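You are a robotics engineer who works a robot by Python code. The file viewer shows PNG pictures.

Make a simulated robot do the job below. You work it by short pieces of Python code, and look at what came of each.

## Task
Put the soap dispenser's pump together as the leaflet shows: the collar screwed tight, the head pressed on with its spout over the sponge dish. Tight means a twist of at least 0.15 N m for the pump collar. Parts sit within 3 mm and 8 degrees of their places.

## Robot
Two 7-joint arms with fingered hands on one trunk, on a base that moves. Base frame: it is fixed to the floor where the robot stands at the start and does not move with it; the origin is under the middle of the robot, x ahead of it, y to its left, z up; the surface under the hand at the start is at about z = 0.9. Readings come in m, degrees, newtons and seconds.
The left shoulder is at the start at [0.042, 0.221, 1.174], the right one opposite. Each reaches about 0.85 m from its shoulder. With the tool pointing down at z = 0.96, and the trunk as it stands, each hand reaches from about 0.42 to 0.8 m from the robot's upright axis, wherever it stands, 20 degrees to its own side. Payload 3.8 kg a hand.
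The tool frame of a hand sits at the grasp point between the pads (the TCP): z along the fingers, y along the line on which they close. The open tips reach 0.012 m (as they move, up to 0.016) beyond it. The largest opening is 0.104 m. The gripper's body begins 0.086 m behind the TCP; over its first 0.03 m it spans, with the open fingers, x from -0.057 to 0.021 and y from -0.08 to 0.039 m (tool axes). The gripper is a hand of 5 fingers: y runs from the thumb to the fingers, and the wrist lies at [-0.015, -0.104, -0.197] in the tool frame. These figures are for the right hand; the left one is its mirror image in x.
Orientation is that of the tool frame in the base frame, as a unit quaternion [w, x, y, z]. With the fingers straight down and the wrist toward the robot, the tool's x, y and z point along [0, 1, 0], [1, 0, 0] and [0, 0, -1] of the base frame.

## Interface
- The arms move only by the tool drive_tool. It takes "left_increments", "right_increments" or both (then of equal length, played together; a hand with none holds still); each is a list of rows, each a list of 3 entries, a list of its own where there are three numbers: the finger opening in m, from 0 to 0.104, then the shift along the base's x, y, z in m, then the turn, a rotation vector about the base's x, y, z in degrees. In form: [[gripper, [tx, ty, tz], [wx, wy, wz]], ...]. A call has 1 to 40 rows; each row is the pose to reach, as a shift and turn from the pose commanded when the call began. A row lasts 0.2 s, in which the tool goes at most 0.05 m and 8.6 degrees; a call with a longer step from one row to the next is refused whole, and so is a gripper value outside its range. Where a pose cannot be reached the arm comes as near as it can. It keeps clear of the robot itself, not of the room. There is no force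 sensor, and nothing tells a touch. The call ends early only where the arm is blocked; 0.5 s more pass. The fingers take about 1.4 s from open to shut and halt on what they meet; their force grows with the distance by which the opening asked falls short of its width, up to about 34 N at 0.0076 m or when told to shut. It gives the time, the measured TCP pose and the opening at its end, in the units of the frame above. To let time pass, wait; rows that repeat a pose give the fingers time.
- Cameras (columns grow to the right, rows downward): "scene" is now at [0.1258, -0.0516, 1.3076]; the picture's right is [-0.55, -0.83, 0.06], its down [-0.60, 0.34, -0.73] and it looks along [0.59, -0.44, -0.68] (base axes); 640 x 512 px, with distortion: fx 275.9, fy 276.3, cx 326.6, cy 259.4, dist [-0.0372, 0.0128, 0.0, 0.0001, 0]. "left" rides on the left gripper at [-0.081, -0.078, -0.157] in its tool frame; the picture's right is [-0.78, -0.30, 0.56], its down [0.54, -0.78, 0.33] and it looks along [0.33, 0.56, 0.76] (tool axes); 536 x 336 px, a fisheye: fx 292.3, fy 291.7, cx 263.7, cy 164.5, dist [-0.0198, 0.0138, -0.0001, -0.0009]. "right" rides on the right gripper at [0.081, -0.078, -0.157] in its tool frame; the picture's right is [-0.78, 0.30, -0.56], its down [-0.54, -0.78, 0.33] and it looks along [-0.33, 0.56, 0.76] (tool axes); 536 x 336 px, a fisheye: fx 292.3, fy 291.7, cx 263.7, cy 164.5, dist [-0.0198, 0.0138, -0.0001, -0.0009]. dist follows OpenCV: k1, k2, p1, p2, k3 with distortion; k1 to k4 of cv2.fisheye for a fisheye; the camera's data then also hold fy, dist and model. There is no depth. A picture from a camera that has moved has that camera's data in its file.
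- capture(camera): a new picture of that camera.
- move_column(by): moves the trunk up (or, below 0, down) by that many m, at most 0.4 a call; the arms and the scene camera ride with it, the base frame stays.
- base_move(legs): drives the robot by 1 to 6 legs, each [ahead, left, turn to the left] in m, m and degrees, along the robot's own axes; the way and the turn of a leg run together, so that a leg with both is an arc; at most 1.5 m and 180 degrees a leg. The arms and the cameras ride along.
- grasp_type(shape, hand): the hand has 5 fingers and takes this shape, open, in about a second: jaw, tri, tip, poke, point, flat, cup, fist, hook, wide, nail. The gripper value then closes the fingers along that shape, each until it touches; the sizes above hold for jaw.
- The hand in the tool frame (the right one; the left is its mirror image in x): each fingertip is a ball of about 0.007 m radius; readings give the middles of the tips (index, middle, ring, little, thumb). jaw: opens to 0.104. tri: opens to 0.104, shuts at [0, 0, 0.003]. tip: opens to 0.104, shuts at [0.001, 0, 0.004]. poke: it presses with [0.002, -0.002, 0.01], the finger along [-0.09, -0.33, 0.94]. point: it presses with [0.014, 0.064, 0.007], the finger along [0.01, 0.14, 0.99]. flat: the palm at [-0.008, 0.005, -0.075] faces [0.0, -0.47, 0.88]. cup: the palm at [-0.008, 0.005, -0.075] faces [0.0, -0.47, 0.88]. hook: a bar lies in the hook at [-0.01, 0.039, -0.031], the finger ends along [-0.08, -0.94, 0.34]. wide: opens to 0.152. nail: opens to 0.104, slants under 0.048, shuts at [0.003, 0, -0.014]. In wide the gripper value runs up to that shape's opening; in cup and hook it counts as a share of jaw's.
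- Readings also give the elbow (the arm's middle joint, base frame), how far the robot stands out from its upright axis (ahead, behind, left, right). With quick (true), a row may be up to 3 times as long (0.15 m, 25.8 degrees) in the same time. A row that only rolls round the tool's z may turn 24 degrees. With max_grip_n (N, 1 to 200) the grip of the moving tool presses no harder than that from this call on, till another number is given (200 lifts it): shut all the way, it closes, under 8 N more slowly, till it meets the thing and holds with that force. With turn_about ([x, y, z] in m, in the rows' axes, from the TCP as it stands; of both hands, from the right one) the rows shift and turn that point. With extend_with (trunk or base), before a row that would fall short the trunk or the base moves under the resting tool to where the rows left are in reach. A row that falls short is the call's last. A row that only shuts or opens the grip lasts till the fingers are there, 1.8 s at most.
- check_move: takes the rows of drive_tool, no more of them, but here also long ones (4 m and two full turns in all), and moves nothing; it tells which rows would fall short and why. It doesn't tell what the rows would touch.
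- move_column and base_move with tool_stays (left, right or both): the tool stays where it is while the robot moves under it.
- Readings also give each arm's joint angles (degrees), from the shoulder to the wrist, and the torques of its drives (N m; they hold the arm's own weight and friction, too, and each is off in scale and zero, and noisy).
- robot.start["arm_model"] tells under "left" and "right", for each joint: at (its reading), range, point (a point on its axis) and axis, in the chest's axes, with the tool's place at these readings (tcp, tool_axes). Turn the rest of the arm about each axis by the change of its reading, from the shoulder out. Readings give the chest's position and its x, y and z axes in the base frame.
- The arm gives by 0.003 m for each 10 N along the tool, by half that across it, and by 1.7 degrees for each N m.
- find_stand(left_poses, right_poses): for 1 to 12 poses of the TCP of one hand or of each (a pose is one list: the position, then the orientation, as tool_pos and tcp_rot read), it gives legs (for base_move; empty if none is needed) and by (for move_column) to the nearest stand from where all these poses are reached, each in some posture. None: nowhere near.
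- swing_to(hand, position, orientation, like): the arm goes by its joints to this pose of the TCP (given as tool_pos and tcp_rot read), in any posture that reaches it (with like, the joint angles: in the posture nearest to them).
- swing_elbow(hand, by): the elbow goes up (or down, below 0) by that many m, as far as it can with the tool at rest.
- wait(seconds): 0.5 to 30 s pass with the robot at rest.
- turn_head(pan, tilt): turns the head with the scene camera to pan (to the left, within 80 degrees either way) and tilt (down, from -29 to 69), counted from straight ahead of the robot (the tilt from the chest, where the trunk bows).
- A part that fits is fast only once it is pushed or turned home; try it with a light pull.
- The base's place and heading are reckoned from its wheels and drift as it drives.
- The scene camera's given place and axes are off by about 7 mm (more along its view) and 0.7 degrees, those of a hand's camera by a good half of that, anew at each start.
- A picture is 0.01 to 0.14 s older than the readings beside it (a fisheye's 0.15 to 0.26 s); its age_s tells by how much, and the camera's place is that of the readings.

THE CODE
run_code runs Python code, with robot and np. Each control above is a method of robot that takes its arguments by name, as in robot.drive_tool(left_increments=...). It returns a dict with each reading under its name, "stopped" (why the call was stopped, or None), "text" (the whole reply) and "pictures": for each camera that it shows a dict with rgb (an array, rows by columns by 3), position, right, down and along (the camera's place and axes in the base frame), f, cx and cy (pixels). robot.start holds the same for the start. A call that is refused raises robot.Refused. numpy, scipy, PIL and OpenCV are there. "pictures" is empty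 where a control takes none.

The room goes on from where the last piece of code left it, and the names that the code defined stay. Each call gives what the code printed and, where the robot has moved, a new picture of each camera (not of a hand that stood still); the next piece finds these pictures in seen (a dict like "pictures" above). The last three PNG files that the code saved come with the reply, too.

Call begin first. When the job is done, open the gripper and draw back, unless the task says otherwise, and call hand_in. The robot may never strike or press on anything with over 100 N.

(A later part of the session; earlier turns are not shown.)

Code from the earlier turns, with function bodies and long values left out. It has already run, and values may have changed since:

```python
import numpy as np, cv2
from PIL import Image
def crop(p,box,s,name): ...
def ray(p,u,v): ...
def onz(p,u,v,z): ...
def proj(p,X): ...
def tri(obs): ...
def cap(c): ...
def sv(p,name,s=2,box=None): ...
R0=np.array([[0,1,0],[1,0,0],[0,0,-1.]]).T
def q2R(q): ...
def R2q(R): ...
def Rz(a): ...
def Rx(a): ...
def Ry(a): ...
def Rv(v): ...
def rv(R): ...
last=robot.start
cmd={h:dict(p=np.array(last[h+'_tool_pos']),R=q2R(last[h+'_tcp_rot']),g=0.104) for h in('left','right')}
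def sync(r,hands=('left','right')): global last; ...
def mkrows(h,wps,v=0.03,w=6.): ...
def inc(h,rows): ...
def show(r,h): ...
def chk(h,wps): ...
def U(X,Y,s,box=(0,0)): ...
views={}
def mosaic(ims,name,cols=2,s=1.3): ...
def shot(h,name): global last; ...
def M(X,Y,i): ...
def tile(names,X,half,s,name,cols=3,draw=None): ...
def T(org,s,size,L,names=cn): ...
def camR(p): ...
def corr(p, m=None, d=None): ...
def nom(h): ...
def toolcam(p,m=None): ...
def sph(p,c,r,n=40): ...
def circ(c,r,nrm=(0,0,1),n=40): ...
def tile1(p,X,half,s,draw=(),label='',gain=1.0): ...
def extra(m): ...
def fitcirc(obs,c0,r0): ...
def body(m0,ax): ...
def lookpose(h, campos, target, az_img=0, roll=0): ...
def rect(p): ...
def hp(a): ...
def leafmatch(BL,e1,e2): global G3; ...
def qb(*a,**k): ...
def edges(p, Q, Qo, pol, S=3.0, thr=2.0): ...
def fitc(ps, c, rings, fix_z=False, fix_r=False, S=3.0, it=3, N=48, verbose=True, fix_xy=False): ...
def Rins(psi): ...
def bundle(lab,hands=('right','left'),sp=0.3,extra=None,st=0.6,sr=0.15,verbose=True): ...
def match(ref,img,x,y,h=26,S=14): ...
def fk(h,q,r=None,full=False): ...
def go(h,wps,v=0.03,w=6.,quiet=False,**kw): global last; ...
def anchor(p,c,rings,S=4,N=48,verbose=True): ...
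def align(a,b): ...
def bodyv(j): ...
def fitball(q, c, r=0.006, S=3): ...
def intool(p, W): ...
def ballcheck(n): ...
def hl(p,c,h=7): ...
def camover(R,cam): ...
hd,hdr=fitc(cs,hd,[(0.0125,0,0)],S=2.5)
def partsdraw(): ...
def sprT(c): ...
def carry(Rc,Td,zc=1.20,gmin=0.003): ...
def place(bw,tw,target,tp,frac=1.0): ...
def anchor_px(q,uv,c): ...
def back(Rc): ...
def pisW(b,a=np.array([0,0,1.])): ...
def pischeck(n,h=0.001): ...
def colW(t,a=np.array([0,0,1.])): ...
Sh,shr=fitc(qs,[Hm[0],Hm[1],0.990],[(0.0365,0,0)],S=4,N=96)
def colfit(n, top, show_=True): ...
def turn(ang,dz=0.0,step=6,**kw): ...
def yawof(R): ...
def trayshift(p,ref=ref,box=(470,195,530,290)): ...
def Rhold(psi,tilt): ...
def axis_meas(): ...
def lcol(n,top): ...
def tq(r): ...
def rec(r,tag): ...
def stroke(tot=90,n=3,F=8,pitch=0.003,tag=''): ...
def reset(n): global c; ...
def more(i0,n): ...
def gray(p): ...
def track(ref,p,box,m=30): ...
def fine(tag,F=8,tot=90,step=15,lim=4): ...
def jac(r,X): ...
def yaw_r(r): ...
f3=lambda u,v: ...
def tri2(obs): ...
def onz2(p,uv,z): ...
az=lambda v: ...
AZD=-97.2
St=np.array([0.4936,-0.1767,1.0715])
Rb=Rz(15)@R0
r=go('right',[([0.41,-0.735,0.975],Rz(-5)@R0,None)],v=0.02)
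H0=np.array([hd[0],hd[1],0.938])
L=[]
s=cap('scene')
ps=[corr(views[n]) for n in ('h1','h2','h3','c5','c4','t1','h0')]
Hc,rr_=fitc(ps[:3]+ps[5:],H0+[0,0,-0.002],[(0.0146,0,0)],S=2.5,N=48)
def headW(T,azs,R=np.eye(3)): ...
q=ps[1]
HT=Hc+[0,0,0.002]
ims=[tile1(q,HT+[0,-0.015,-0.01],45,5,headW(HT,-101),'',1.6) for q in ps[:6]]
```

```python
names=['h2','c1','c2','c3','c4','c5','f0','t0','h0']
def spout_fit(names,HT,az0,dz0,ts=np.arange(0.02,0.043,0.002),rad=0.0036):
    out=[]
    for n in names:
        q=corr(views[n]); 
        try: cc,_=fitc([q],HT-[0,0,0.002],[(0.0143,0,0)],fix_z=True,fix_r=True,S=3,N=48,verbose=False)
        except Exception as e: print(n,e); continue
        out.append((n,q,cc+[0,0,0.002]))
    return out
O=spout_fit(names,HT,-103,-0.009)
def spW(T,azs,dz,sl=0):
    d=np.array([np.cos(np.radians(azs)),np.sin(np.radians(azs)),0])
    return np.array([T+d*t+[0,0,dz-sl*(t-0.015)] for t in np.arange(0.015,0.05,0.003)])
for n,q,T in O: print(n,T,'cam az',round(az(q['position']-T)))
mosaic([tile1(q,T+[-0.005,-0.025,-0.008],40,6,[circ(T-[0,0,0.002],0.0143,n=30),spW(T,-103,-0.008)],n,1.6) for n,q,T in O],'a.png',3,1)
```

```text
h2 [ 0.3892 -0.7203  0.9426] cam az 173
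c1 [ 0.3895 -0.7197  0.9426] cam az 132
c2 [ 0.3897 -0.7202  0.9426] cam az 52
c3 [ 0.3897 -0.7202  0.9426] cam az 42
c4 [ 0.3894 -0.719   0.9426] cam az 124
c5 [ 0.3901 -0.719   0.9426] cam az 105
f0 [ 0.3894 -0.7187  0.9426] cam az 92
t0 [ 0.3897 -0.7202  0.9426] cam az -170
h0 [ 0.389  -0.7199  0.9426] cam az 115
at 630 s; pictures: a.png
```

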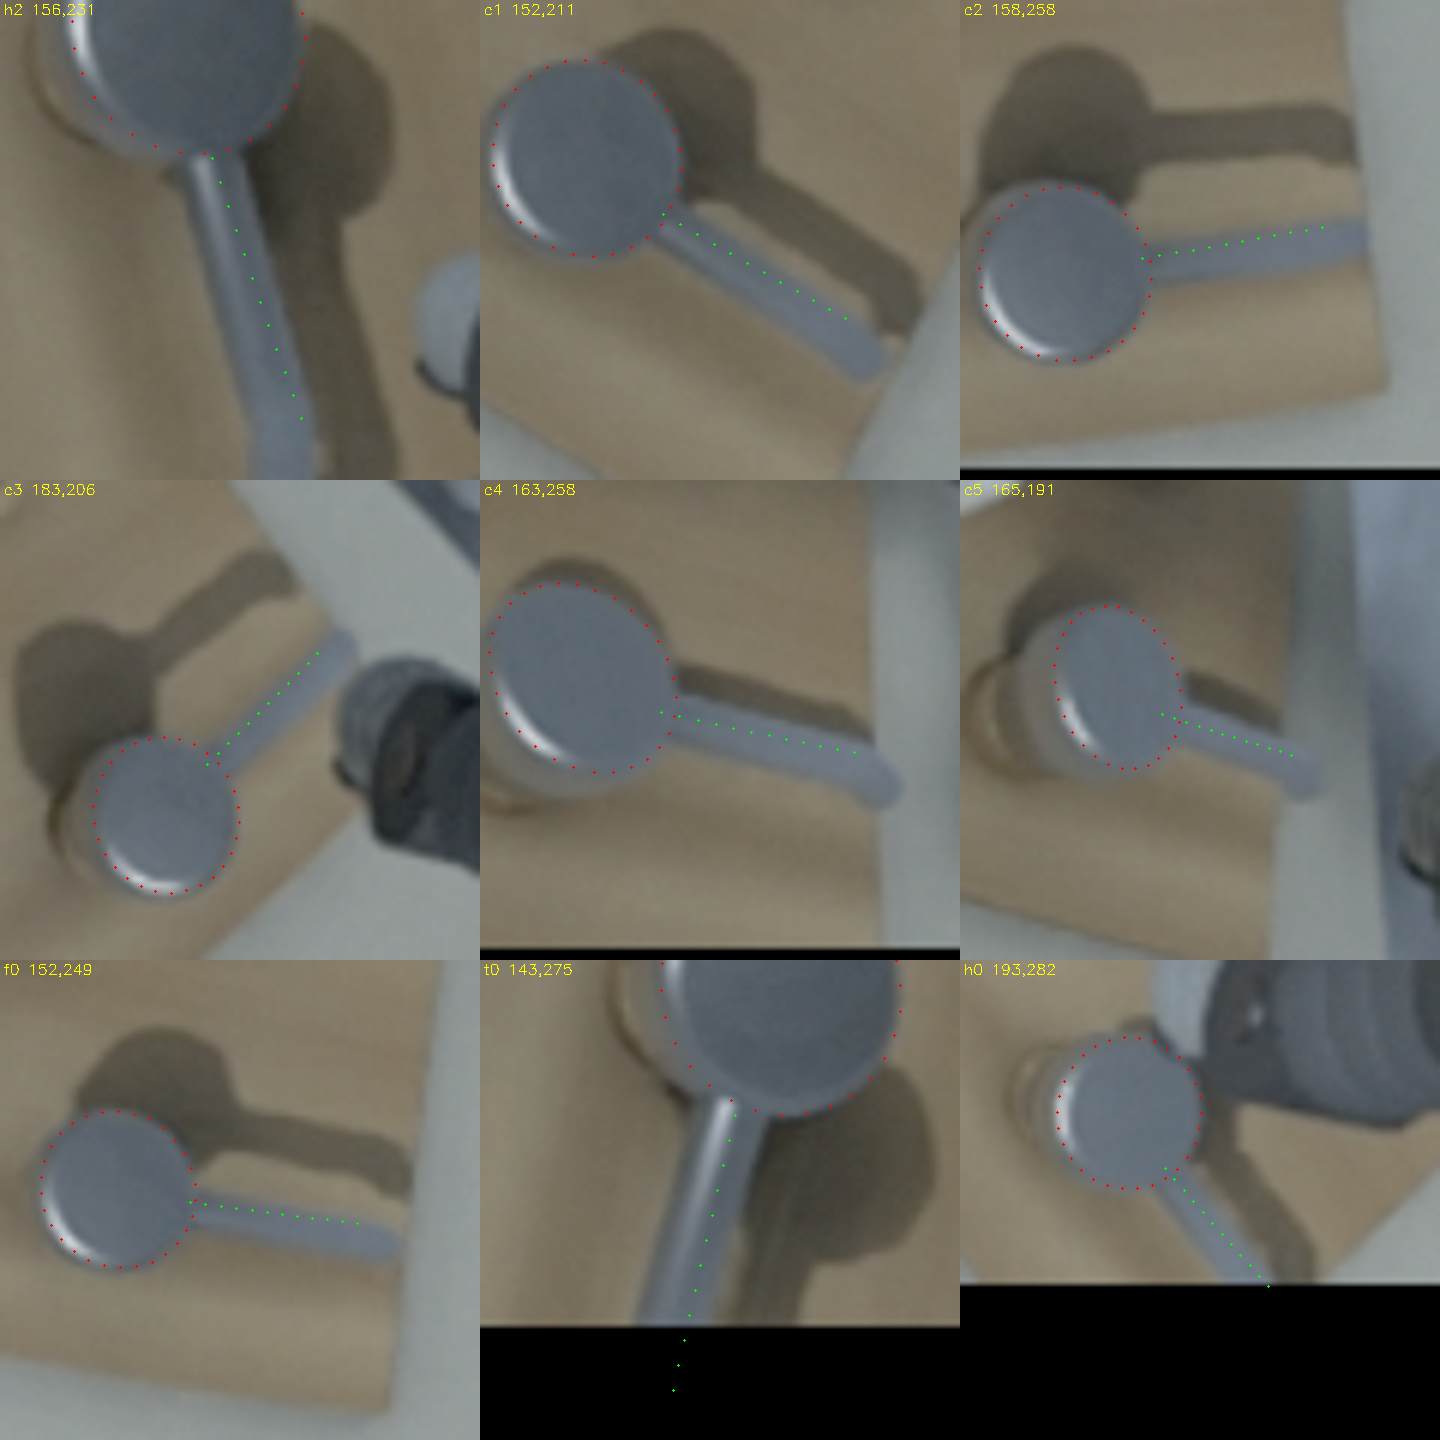

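```python
HT=np.array([0.3895,-0.7200,0.9426]); AZ0=-105.8
Rg=Rz(0)@R0
GT=np.array([0.0002,0.0005,-0.0036])   # head top in tool
Tg=HT-Rg@GT
r=go('right',[(Tg+[0,0,0.03],Rg,0.05)],v=0.015)
off=np.array(r['right_tool_pos'])-cmd['right']['p']
r=go('right',[(Tg+[0,0,0.004]-off,Rg,None)],v=0.008)
def headfit(n,T0,show=True):
    p=shot('right',n); q=corr(p)
    cc,_=fitc([q],T0-[0,0,0.002],[(0.0143,0,0)],fix_z=True,fix_r=True,S=3,N=64)
    T=cc+[0,0,0.002]; print('head top',T,'in tool mm',np.round(1000*p['tR'].T@(T-p['tp']),1))
    if show: Image.fromarray(tile1(q,T,70,6,headW(T,AZ0),n,1.6)).save('a.png')
    return T
T=headfit('h4',HT); print(last['right_joint angles'],last['right_elbow'],last['right_fingertips'])
```

```text
right t 631.0 pos [0.3891, -0.7176, 0.9697] err mm [0.1 2.6 0.7] rot err [-0.  -0.2 -0.5] grip 0.0531 q [104.7, 120.6, -90.2, 116.5, 92.2, -59.1, -4.5] stopped: None
right t 632.3 pos [0.3898, -0.7216, 0.9427] err mm [0.9 1.2 0.4] rot err [ 0.1 -0.1 -0.5] grip 0.0494 q [103.3, 120.5, -93.8, 115.4, 91.5, -54.7, -5.8] stopped: None
c [ 0.3878 -0.7201  0.9406] r [0.0143] n 56 med res 0.35
head top [ 0.3878 -0.7201  0.9426] in tool mm [ 1.2 -2.1  0.2]
[103.3, 120.5, -93.8, 115.5, 91.5, -54.7, -5.7] [-0.0393, -0.6816, 1.131] [[0.0082, 0.0322, 0.0042], [-0.0081, 0.0315, 0.0041], [-0.0248, -0.0076, -0.0558], [-0.0371, -0.0078, -0.0627], [-0.0001, -0.0332, 0.0034]]
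at 633 s; pictures: scene, right, a.png
```

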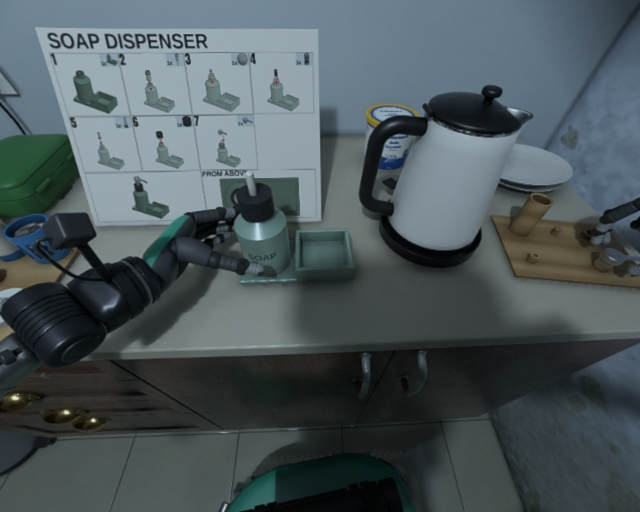

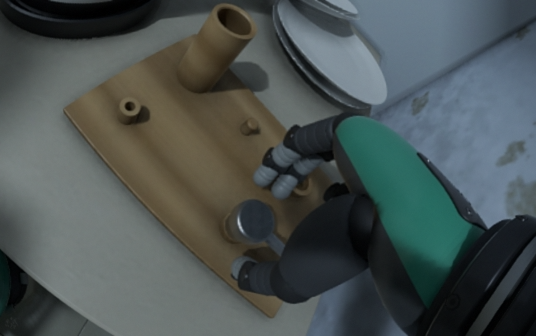

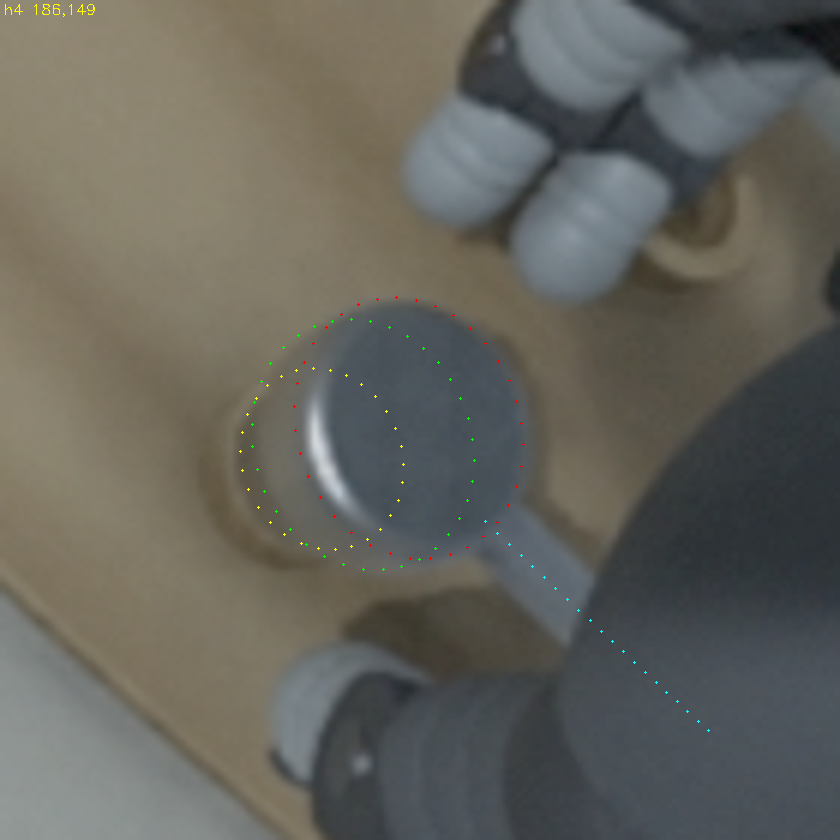

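```python
r=go('right',[(cmd['right']['p']+[-0.0015,0.001,-0.0038],None,0.04)],v=0.004)
T=headfit('h5',HT,False)
r=go('right',[(None,None,0.015)],max_grip_n=4)
T=headfit('h6',HT); print(last['right_fingertips'],last['right_grip_width'])
```

```text
right t 633.7 pos [0.3879, -0.7208, 0.9398] err mm [0.5 1.  1.3] rot err [ 0.1 -0.1 -0.5] grip 0.0394 q [103.1, 120.9, -94.1, 116.0, 91.2, -54.1, -5.6] stopped: None
c [ 0.3898 -0.7203  0.9406] r [0.0143] n 57 med res 0.33
head top [ 0.3898 -0.7203  0.9426] in tool mm [ 0.6  1.9 -2.7]
right t 635.4 pos [0.3882, -0.7209, 0.94] err mm [0.8 0.9 1.5] rot err [ 0.1 -0.1 -0.5] grip 0.0237 q [103.1, 120.9, -94.1, 115.9, 91.3, -54.1, -5.6] stopped: None
c [ 0.3887 -0.72    0.9406] r [0.0143] n 56 med res 0.38
head top [ 0.3887 -0.72    0.9426] in tool mm [ 0.9  0.5 -2.7]
[[0.0085, 0.0185, 0.0035], [-0.0088, 0.0199, 0.0036], [-0.0253, -0.0067, -0.062], [-0.0357, -0.0057, -0.0683], [-0.0001, -0.0188, 0.002]] 0.0239
at 636 s; pictures: scene, right, a.png
```

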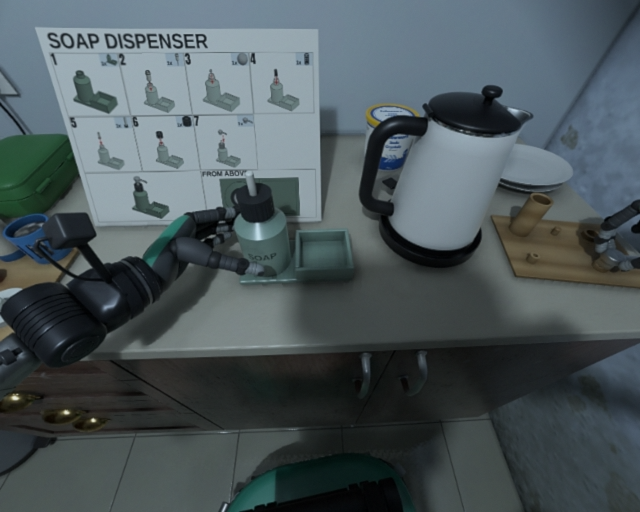

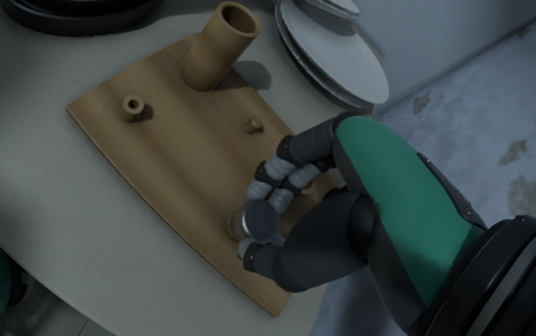

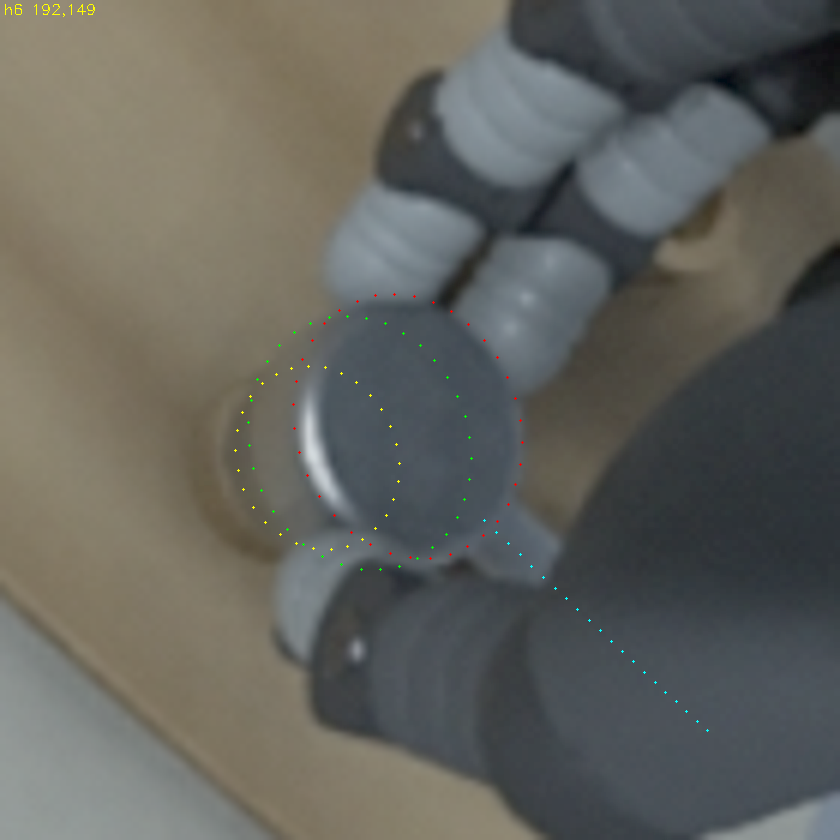

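```python
r=go('right',[(cmd['right']['p']+[0,0,0.012],None,None)],v=0.003)
p=shot('right','h7')
r=go('right',[(cmd['right']['p']+[0,0,0.03],None,None)],v=0.008)
p=shot('right','h8')
GTm=np.array([0.0007,0.0007,-0.0027])
def hov(n,half=60,s=6):
    p=views[n]; T=p['tp']+p['tR']@GTm
    return tile1(corr(p),T,half,s,headW(T,AZ0+yawof(p['tR'])+0.5),n,1.6)
mosaic([hov(n) for n in ('h6','h7','h8')],'a.png',3,0.8)
print(last['right_fingertips'],last['right_grip_width'])
s=cap('scene'); sv(s,'c.png',10,(560,170,640,290))
```

```text
right t 636.9 pos [0.3891, -0.7217, 0.9513] err mm [1.7 0.1 0.8] rot err [ 0.1 -0.2 -0.5] grip 0.0239 q [103.2, 120.9, -92.2, 115.9, 92.0, -56.0, -5.5] stopped: None
right t 638.6 pos [0.3871, -0.7199, 0.9814] err mm [-0.3  1.9  0.9] rot err [ 0.1 -0.2 -0.3] grip 0.0239 q [103.5, 120.3, -87.5, 115.6, 93.8, -60.5, -5.0] stopped: None
[[0.0087, 0.0178, 0.0042], [-0.0089, 0.0182, 0.0035], [-0.0253, -0.0067, -0.062], [-0.0357, -0.0057, -0.0683], [0.0, -0.0204, 0.0032]] 0.0239
at 639 s; pictures: scene, right, a.png, c.png
```

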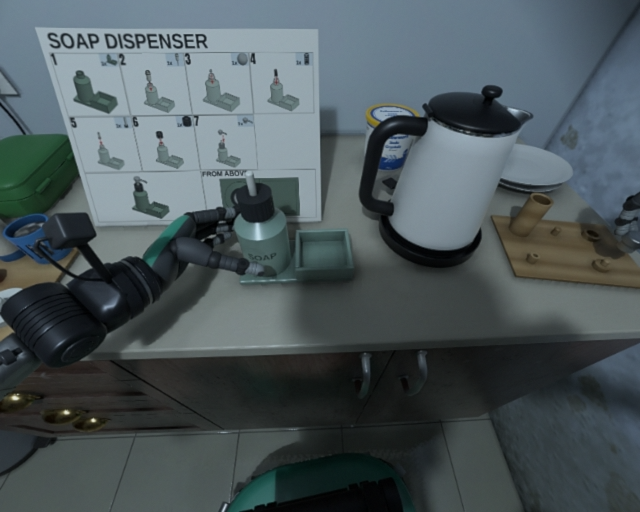

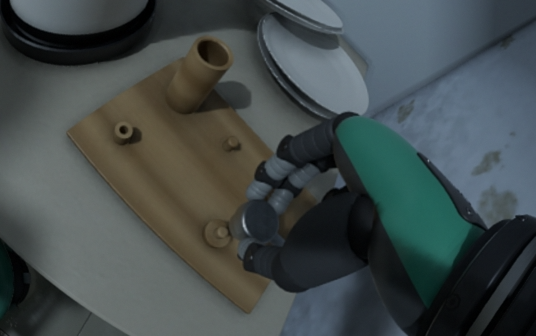

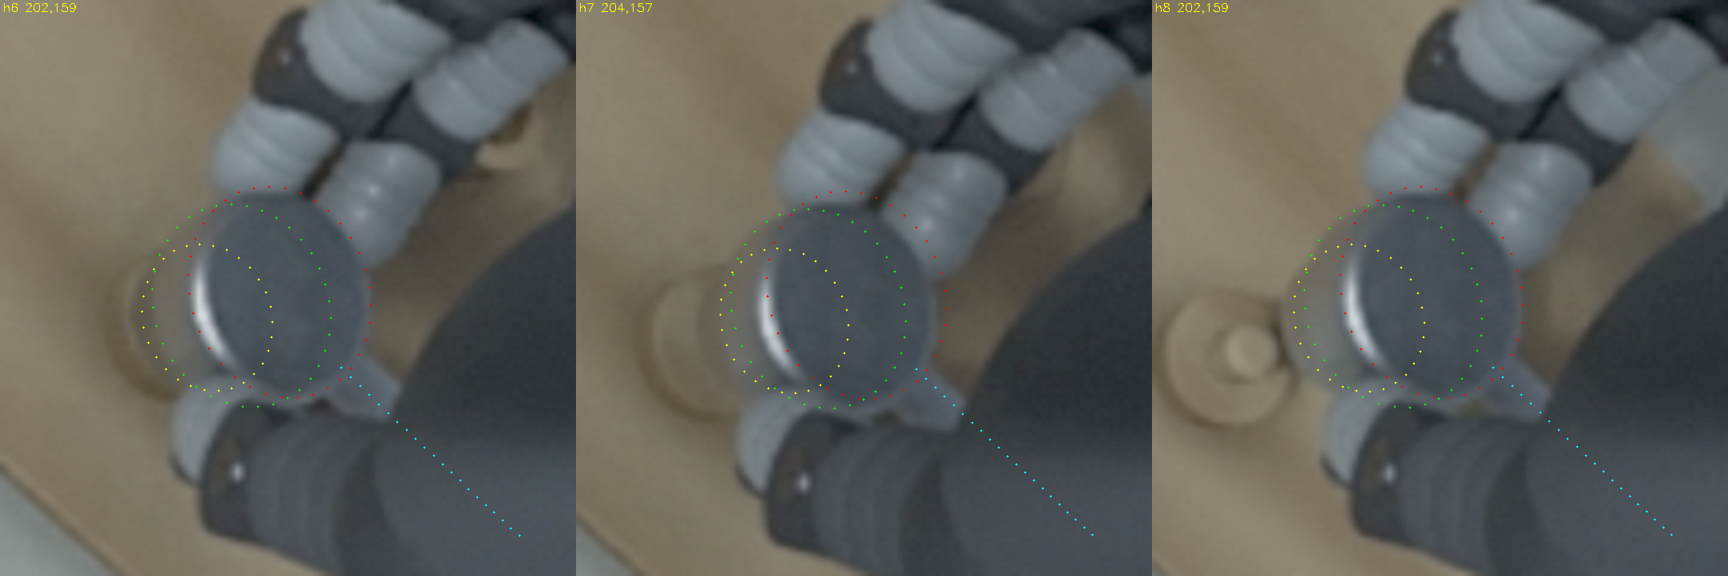

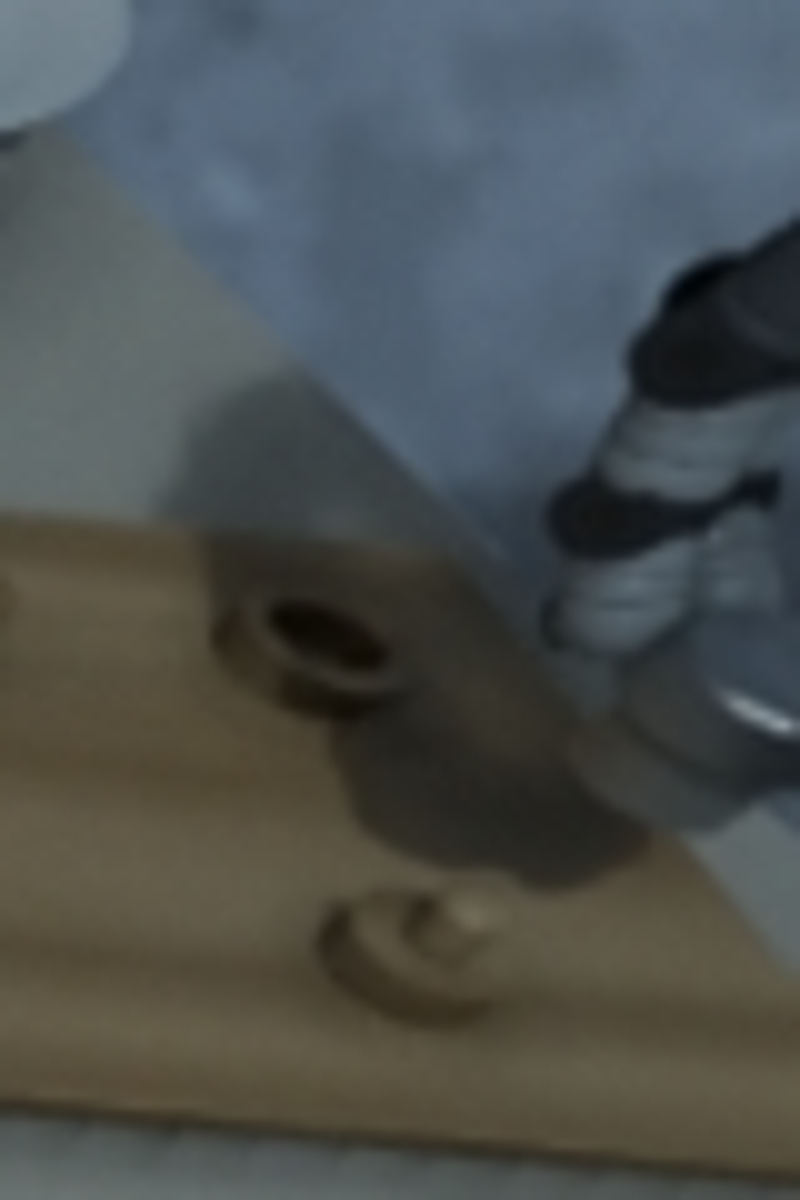

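```python
Rp=Rz(8.6)@R0
Td=np.array([St[0],St[1],1.1125])-Rp@GTm-np.array([0.0015,0.001,0.0005])
ok=carry(Rp,Td,gmin=0.018)
print(ok,last['right_joint angles'],last['left_tool_pos'],last['chest position'])
pr=shot('right','p0'); pl=shot('left','lp0')
```

```text
every row is in reach
right fingertips at the last pose, as now bent (base frame): [[0.509, -0.166, 1.106], [0.512, -0.183, 1.106], [0.49, -0.203, 1.172], [0.492, -0.214, 1.178], [0.473, -0.18, 1.107]]
right t 648.2 pos [0.495, -0.1758, 1.11] err mm [3.5 2.7 0.7] rot err [ 0.3 -0.2 -0.5] grip 0.0235 q [114.3, 27.6, -77.6, 110.1, 74.1, -93.3, 72.9] stopped: None
[0.346, -0.5204, 1.2221]
True [114.3, 27.6, -77.6, 110.1, 74.1, -93.3, 72.9] [0.4907, -0.1555, 0.9665] [0.0442, -0.1911, 1.1481]
at 649 s; pictures: scene, right
```

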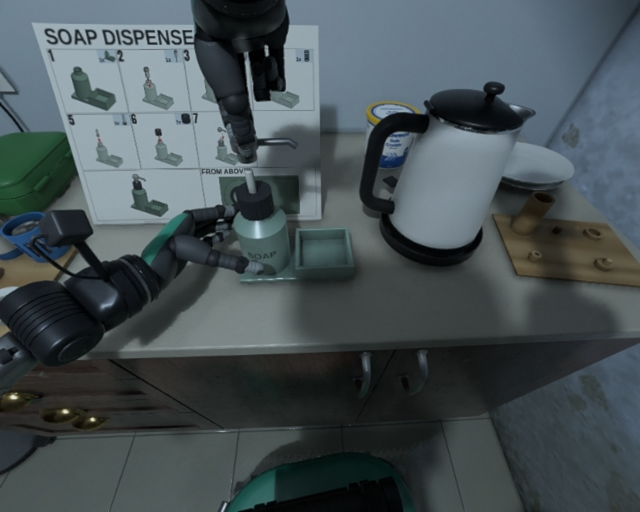

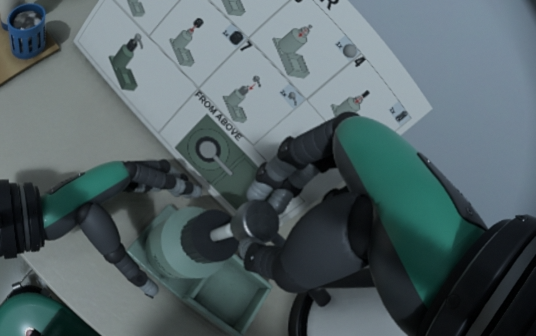

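```python
def headW(T,azs,R=np.eye(3)):
    d=np.array([np.cos(np.radians(azs)),np.sin(np.radians(azs)),0])
    L=[circ(np.zeros(3),0.0143,n=36)+[0,0,-0.002],circ(np.zeros(3),0.0143,n=36)+[0,0,-0.012],circ(np.zeros(3),0.011,n=30)+[0,0,-0.027],np.array([d*t+[0,0,-0.008] for t in np.arange(0.015,0.05,0.002)])]
    return [T+l@R.T for l in L]
Ct=np.array([Sh[0],Sh[1],1.0428])
def two(n):
    pr,pl=views[n],views['l'+n]
    qr=anchor(pr,Ct,[(0.0224,0,0)],N=72); ql=anchor(pl,Sh,[(shr[0],0,0)],N=96)
    return qr,ql
qr,ql=two('p0'); T=views['p0']['tp']+views['p0']['tR']@GTm; print(T)
ex=[circ(St,0.005,n=20),circ(Ct,0.0224,n=48)]
mosaic([tile1(q,St+[0,0,0.015],70,6,headW(T,AZD)+ex,'',1.5) for q in (qr,ql)],'a.png',2,1)
s=cap('scene'); sv(s,'c.png',9,(205,105,315,215))
Image.fromarray(tile1(ql,St+[0,-0.015,0.02],70,8,[],'',1.3)).save('b.png')
```

```text
anchor shift mm (lateral, up) [-1.63 -1.64] n 58 med 0.29
anchor shift mm (lateral, up) [-0.65  0.2 ] n 78 med 0.65
[ 0.4953 -0.1745  1.1124]
at 649 s; pictures: a.png, c.png, b.png
```

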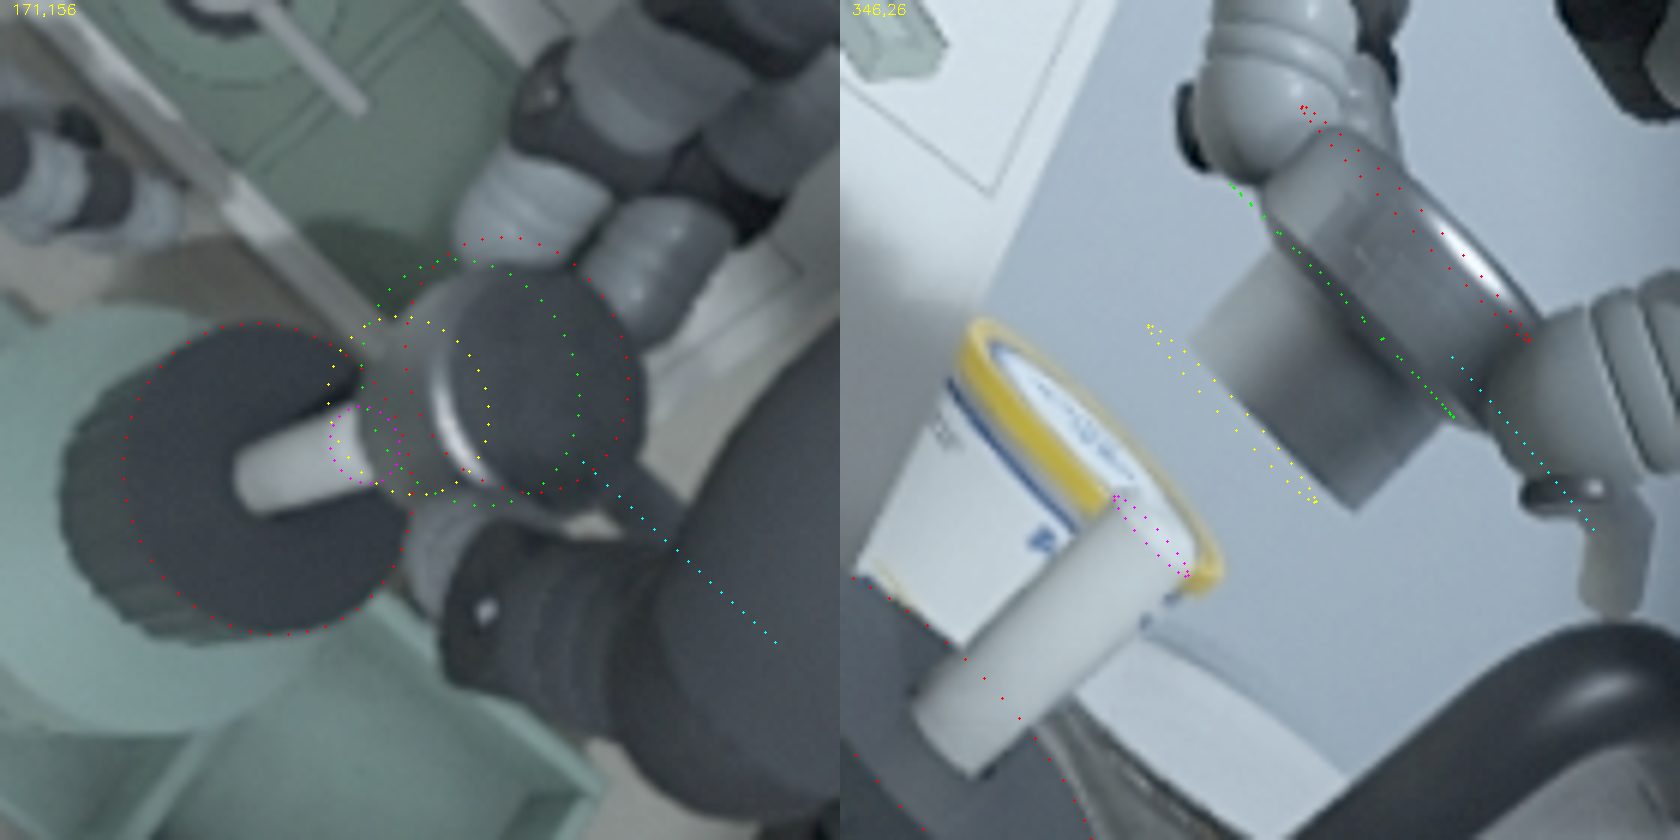

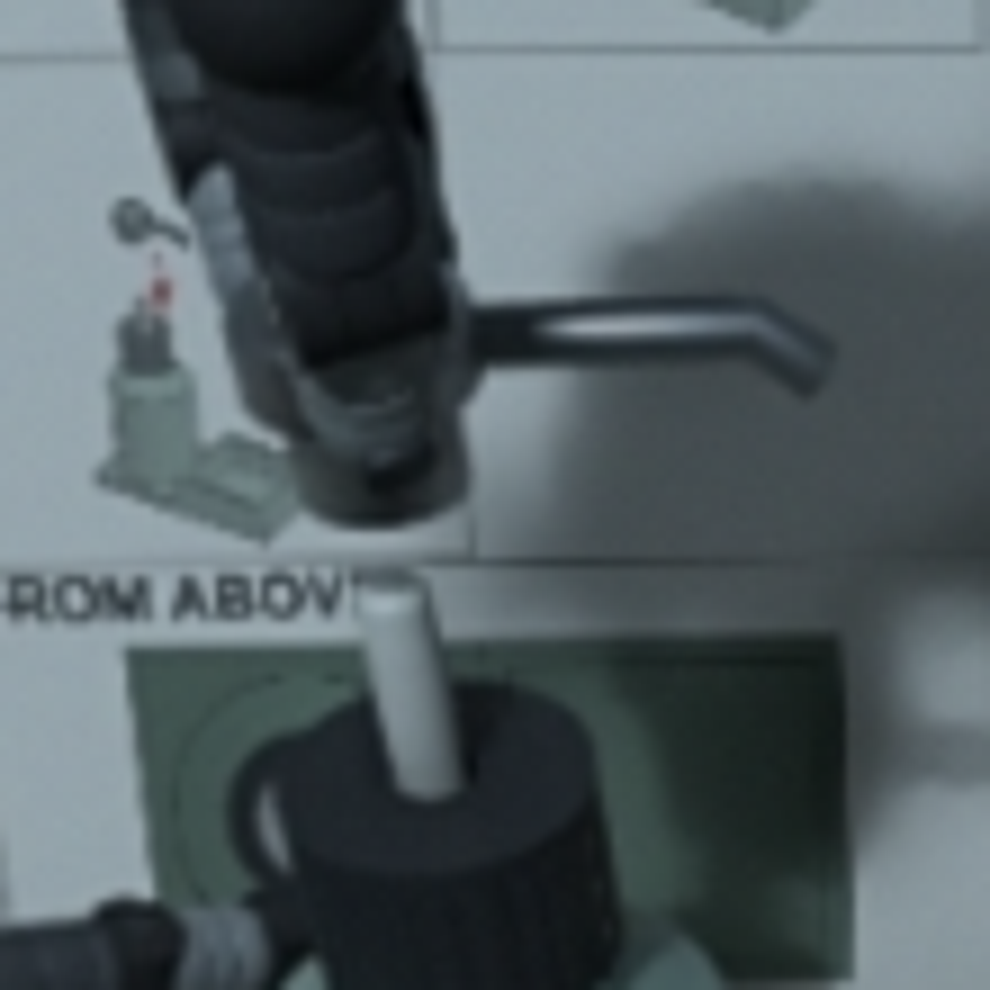

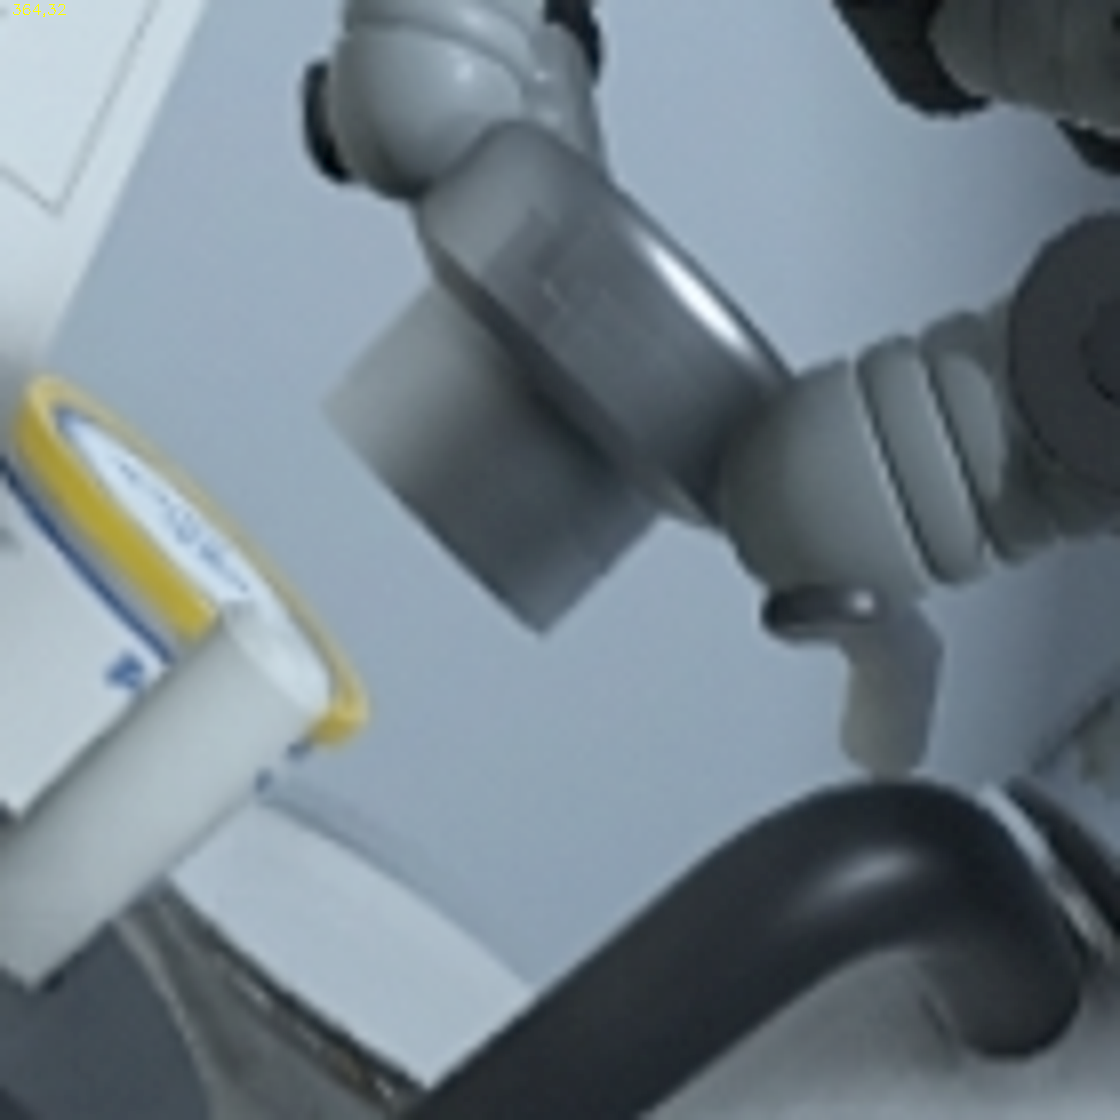

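```python
from scipy.ndimage import map_coordinates, gaussian_filter
def sil(q,C,r_,z0,z1,S=3.0,n=12,sides=(-1,1)):
    # lateral positions (mm) of a vertical cylinder's two outline edges
    d=C-q['position']; d[2]=0; d/=np.linalg.norm(d); a=np.array([-d[1],d[0],0]); I=q['rgb'].astype(float)
    out=[]
    for sgn in sides:
        ts=np.arange(-S,S+.01,0.1)/1000; prof=np.zeros((len(ts),3))
        for z in np.linspace(z0,z1,n):
            P=np.array([C[0],C[1],z])+np.outer(sgn*r_+ts,a); uv=proj(q,P)
            prof+=np.stack([map_coordinates(I[...,k],[uv[:,1],uv[:,0]],order=3,mode='nearest') for k in range(3)],1)
        g=np.linalg.norm(np.gradient(prof/n,axis=0),axis=1); g=gaussian_filter(g,2); k=np.argmax(g[2:-2])+2
        out.append((sgn*r_+ts[k])*1000)
    return np.array(out),a
def lft(ql,Hb,verbose=True):
    e,a=sil(ql,St,0.0052,1.052,1.064,S=2); e2,_=sil(ql,St,0.011,Hb+0.002,Hb+0.010,S=4)
    if verbose: print('left: stem edges',e,'skirt edges',e2,'offset',round(e2.mean()-e.mean(),2),'along',np.round(a,2))
    return e2.mean()-e.mean(),a
def vplane(q,uv,C):
    d=np.ravel(ray(q,*uv)); n=C-q['position']; n[2]=0; return q['position']+d*((C-q['position'])@n)/(d@n)
f8=lambda u,v:(354+(u+.5)/8-.5,32+(v+.5)/8-.5)
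for uv in [(323,408),(543,635),(440,283),(657,515),(240,598),(332,693),(216,622),(312,718)]: print(uv,vplane(ql,f8(*uv),St))
lft(ql,1.086)
s=views['sp0']=cap('scene')
qs=dict(s); print(np.ravel(proj(s,St)), (205+395/9,105+590/9))
```

```text
(323, 408) [ 0.5043 -0.1678  1.0829]
(543, 635) [ 0.4877 -0.1816  1.0832]
(440, 283) [ 0.5043 -0.1678  1.0952]
(657, 515) [ 0.4879 -0.1814  1.095 ]
(240, 598) [ 0.5004 -0.171   1.069 ]
(332, 693) [ 0.4933 -0.1769  1.0691]
(216, 622) [ 0.5004 -0.171   1.0665]
(312, 718) [ 0.4931 -0.1771  1.0668]
left: stem edges [-4.8  5.2] skirt edges [-11.5  10.5] offset -0.7 along [0.77 0.64 0.  ]
[255.6816 170.1906] (248.88888888888889, 170.55555555555554)
at 649 s; pictures: none, as the robot has not moved
```

```python
u0,v0=np.round(np.ravel(proj(ql,St+[0,-0.015,0.02]))).astype(int)-70; print(u0,v0)
f8=lambda u,v:(u0+(u+.5)/8-.5,v0+(v+.5)/8-.5)
P=[vplane(ql,f8(*uv),St) for uv in [(323,408),(543,635),(440,283),(657,515),(240,598),(332,693),(216,622),(312,718),(510,122),(790,385)]]
print(np.array(P))
def scn(s,zb):
    q=dict(s); q['position']=s['position'].copy()
    # anchor on stem top
    X=vplane(q,(248.3,170.6),St); q['position']=q['position']-(X-St)
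    e,a=sil(q,St,0.0052,1.050,1.062,S=3); e2,_=sil(q,St,0.011,zb+0.0005,zb+0.004,S=4); e3,_=sil(q,St,0.0224,1.02,1.038,S=4)
    print('scene: stem',e,'collar',e3,'skirt',e2,'offset',e2.mean()-e.mean(),e2.mean()-e3.mean(),np.round(a,2)); return q
qs=scn(s,P[0][2])
zb_=0.5*(P[0][2]+P[1][2]); Ttop=zb_+0.0255
cc,_=fitc([qr],np.array([0.4935,-0.176,Ttop-0.002]),[(0.0140,0,0)],fix_z=True,fix_r=True,S=4,N=64)
cs,_=fitc([qr],Ct,[(0.0224,0,0)],fix_z=True,fix_r=True,S=3,N=64)
e,a=sil(qr,St,0.0052,1.048,1.062,S=2); print('right stem',e,a)
T=cc+[0,0,0.002]
def headW(T,azs,R=np.eye(3)):
    d=np.array([np.cos(np.radians(azs)),np.sin(np.radians(azs)),0])
    L=[circ(np.zeros(3),0.014,n=36)+[0,0,-0.002],circ(np.zeros(3),0.014,n=36)+[0,0,-0.011],circ(np.zeros(3),0.011,n=30)+[0,0,-0.0255],np.array([d*t+[0,0,-0.008] for t in np.arange(0.015,0.05,0.002)])]
    return [T+l@R.T for l in L]
mosaic([tile1(qr,St+[0,0,0.015],60,6,headW(T,AZD)+ex,'',1.5),tile1(ql,St+[0,0,0.025],60,6,headW(T,AZD)+ex,'',1.5),tile1(qs,St+[0,-0.01,0.01],36,10,headW(T,AZD)+ex,'',1.5)],'a.png',3,0.85)
```

```text
364 32
[[ 0.5012 -0.1703  1.0871]
 [ 0.4847 -0.1841  1.0875]
 [ 0.5013 -0.1703  1.0993]
 [ 0.485  -0.1839  1.0992]
 [ 0.4974 -0.1736  1.0732]
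 [ 0.4903 -0.1794  1.0734]
 [ 0.4974 -0.1736  1.0708]
 [ 0.4901 -0.1796  1.0711]
 [ 0.5043 -0.1678  1.111 ]
 [ 0.4848 -0.184   1.1124]]
scene: stem [-3.7  5.5] collar [-23.8  22.7] skirt [-13.1   9.3] offset -2.8000000000000025 -1.3500000000000032 [-0.12  0.99  0.  ]
c [ 0.4949 -0.1777  1.1108] r [0.014] n 56 med res 0.33
c [ 0.4937 -0.1769  1.0428] r [0.0224] n 51 med res 0.19
right stem [-4.8  5.1] [0.6092 0.793  0.    ]
at 649 s; pictures: a.png
```

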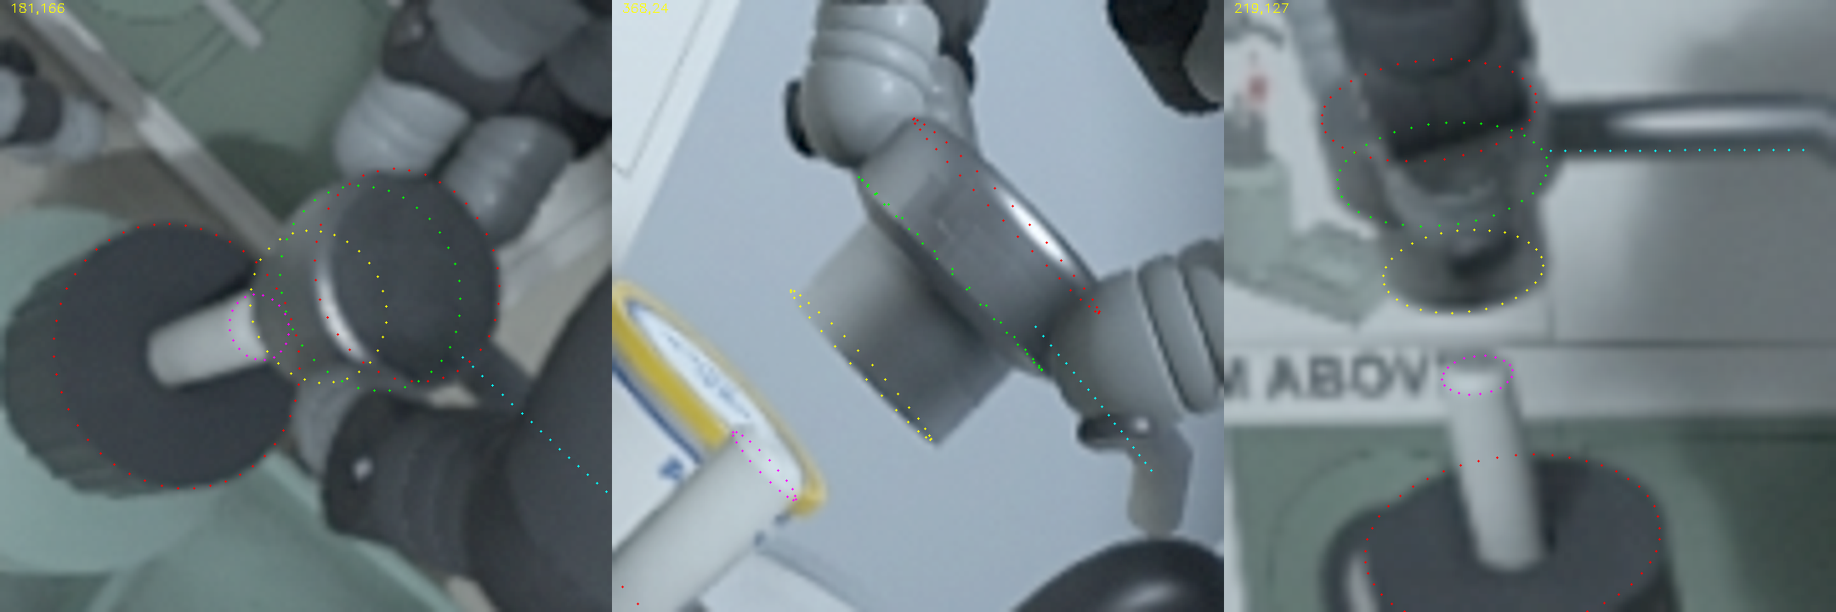

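```python
Hx=np.array([0.4944,-0.1782,1.1128])
for uvl in [(885,750),(885,765)]:
    X,res=tri2([(qs,(205+815.5/9-.5,105+372.5/9-.5)),(ql,f8(*uvl))]); print(X,res,az(X-Hx),np.linalg.norm((X-Hx)[:2]),X[2]-Hx[2])
X,res=tri2([(qs,(205+755.5/9-.5,105+325.5/9-.5)),(ql,f8(895,645))]); print('bend',X,res,az(X-Hx),np.linalg.norm((X-Hx)[:2]),X[2]-Hx[2])
mosaic([tile1(views[n],(270,232),32,10,[],n,2.0) for n in ('h5','h6','h8','p0')],'a.png',2,1)
```

```text
[ 0.4886 -0.236   1.1015] [array([0.2, 0.4]), array([ 0.2, -0.7])] -95.75852146812846 0.05805693325348055 -0.011269933506200314
[ 0.4879 -0.2361  1.1012] [array([0.3, 1. ]), array([ 0.4, -1.5])] -96.36171908299924 0.058248249906508426 -0.011597025960357943
bend [ 0.4909 -0.2287  1.1076] [array([0. , 0.1]), array([ 0. , -0.1])] -93.95503057498176 0.05065037343167963 -0.005194543359905435
at 649 s; pictures: a.png
```

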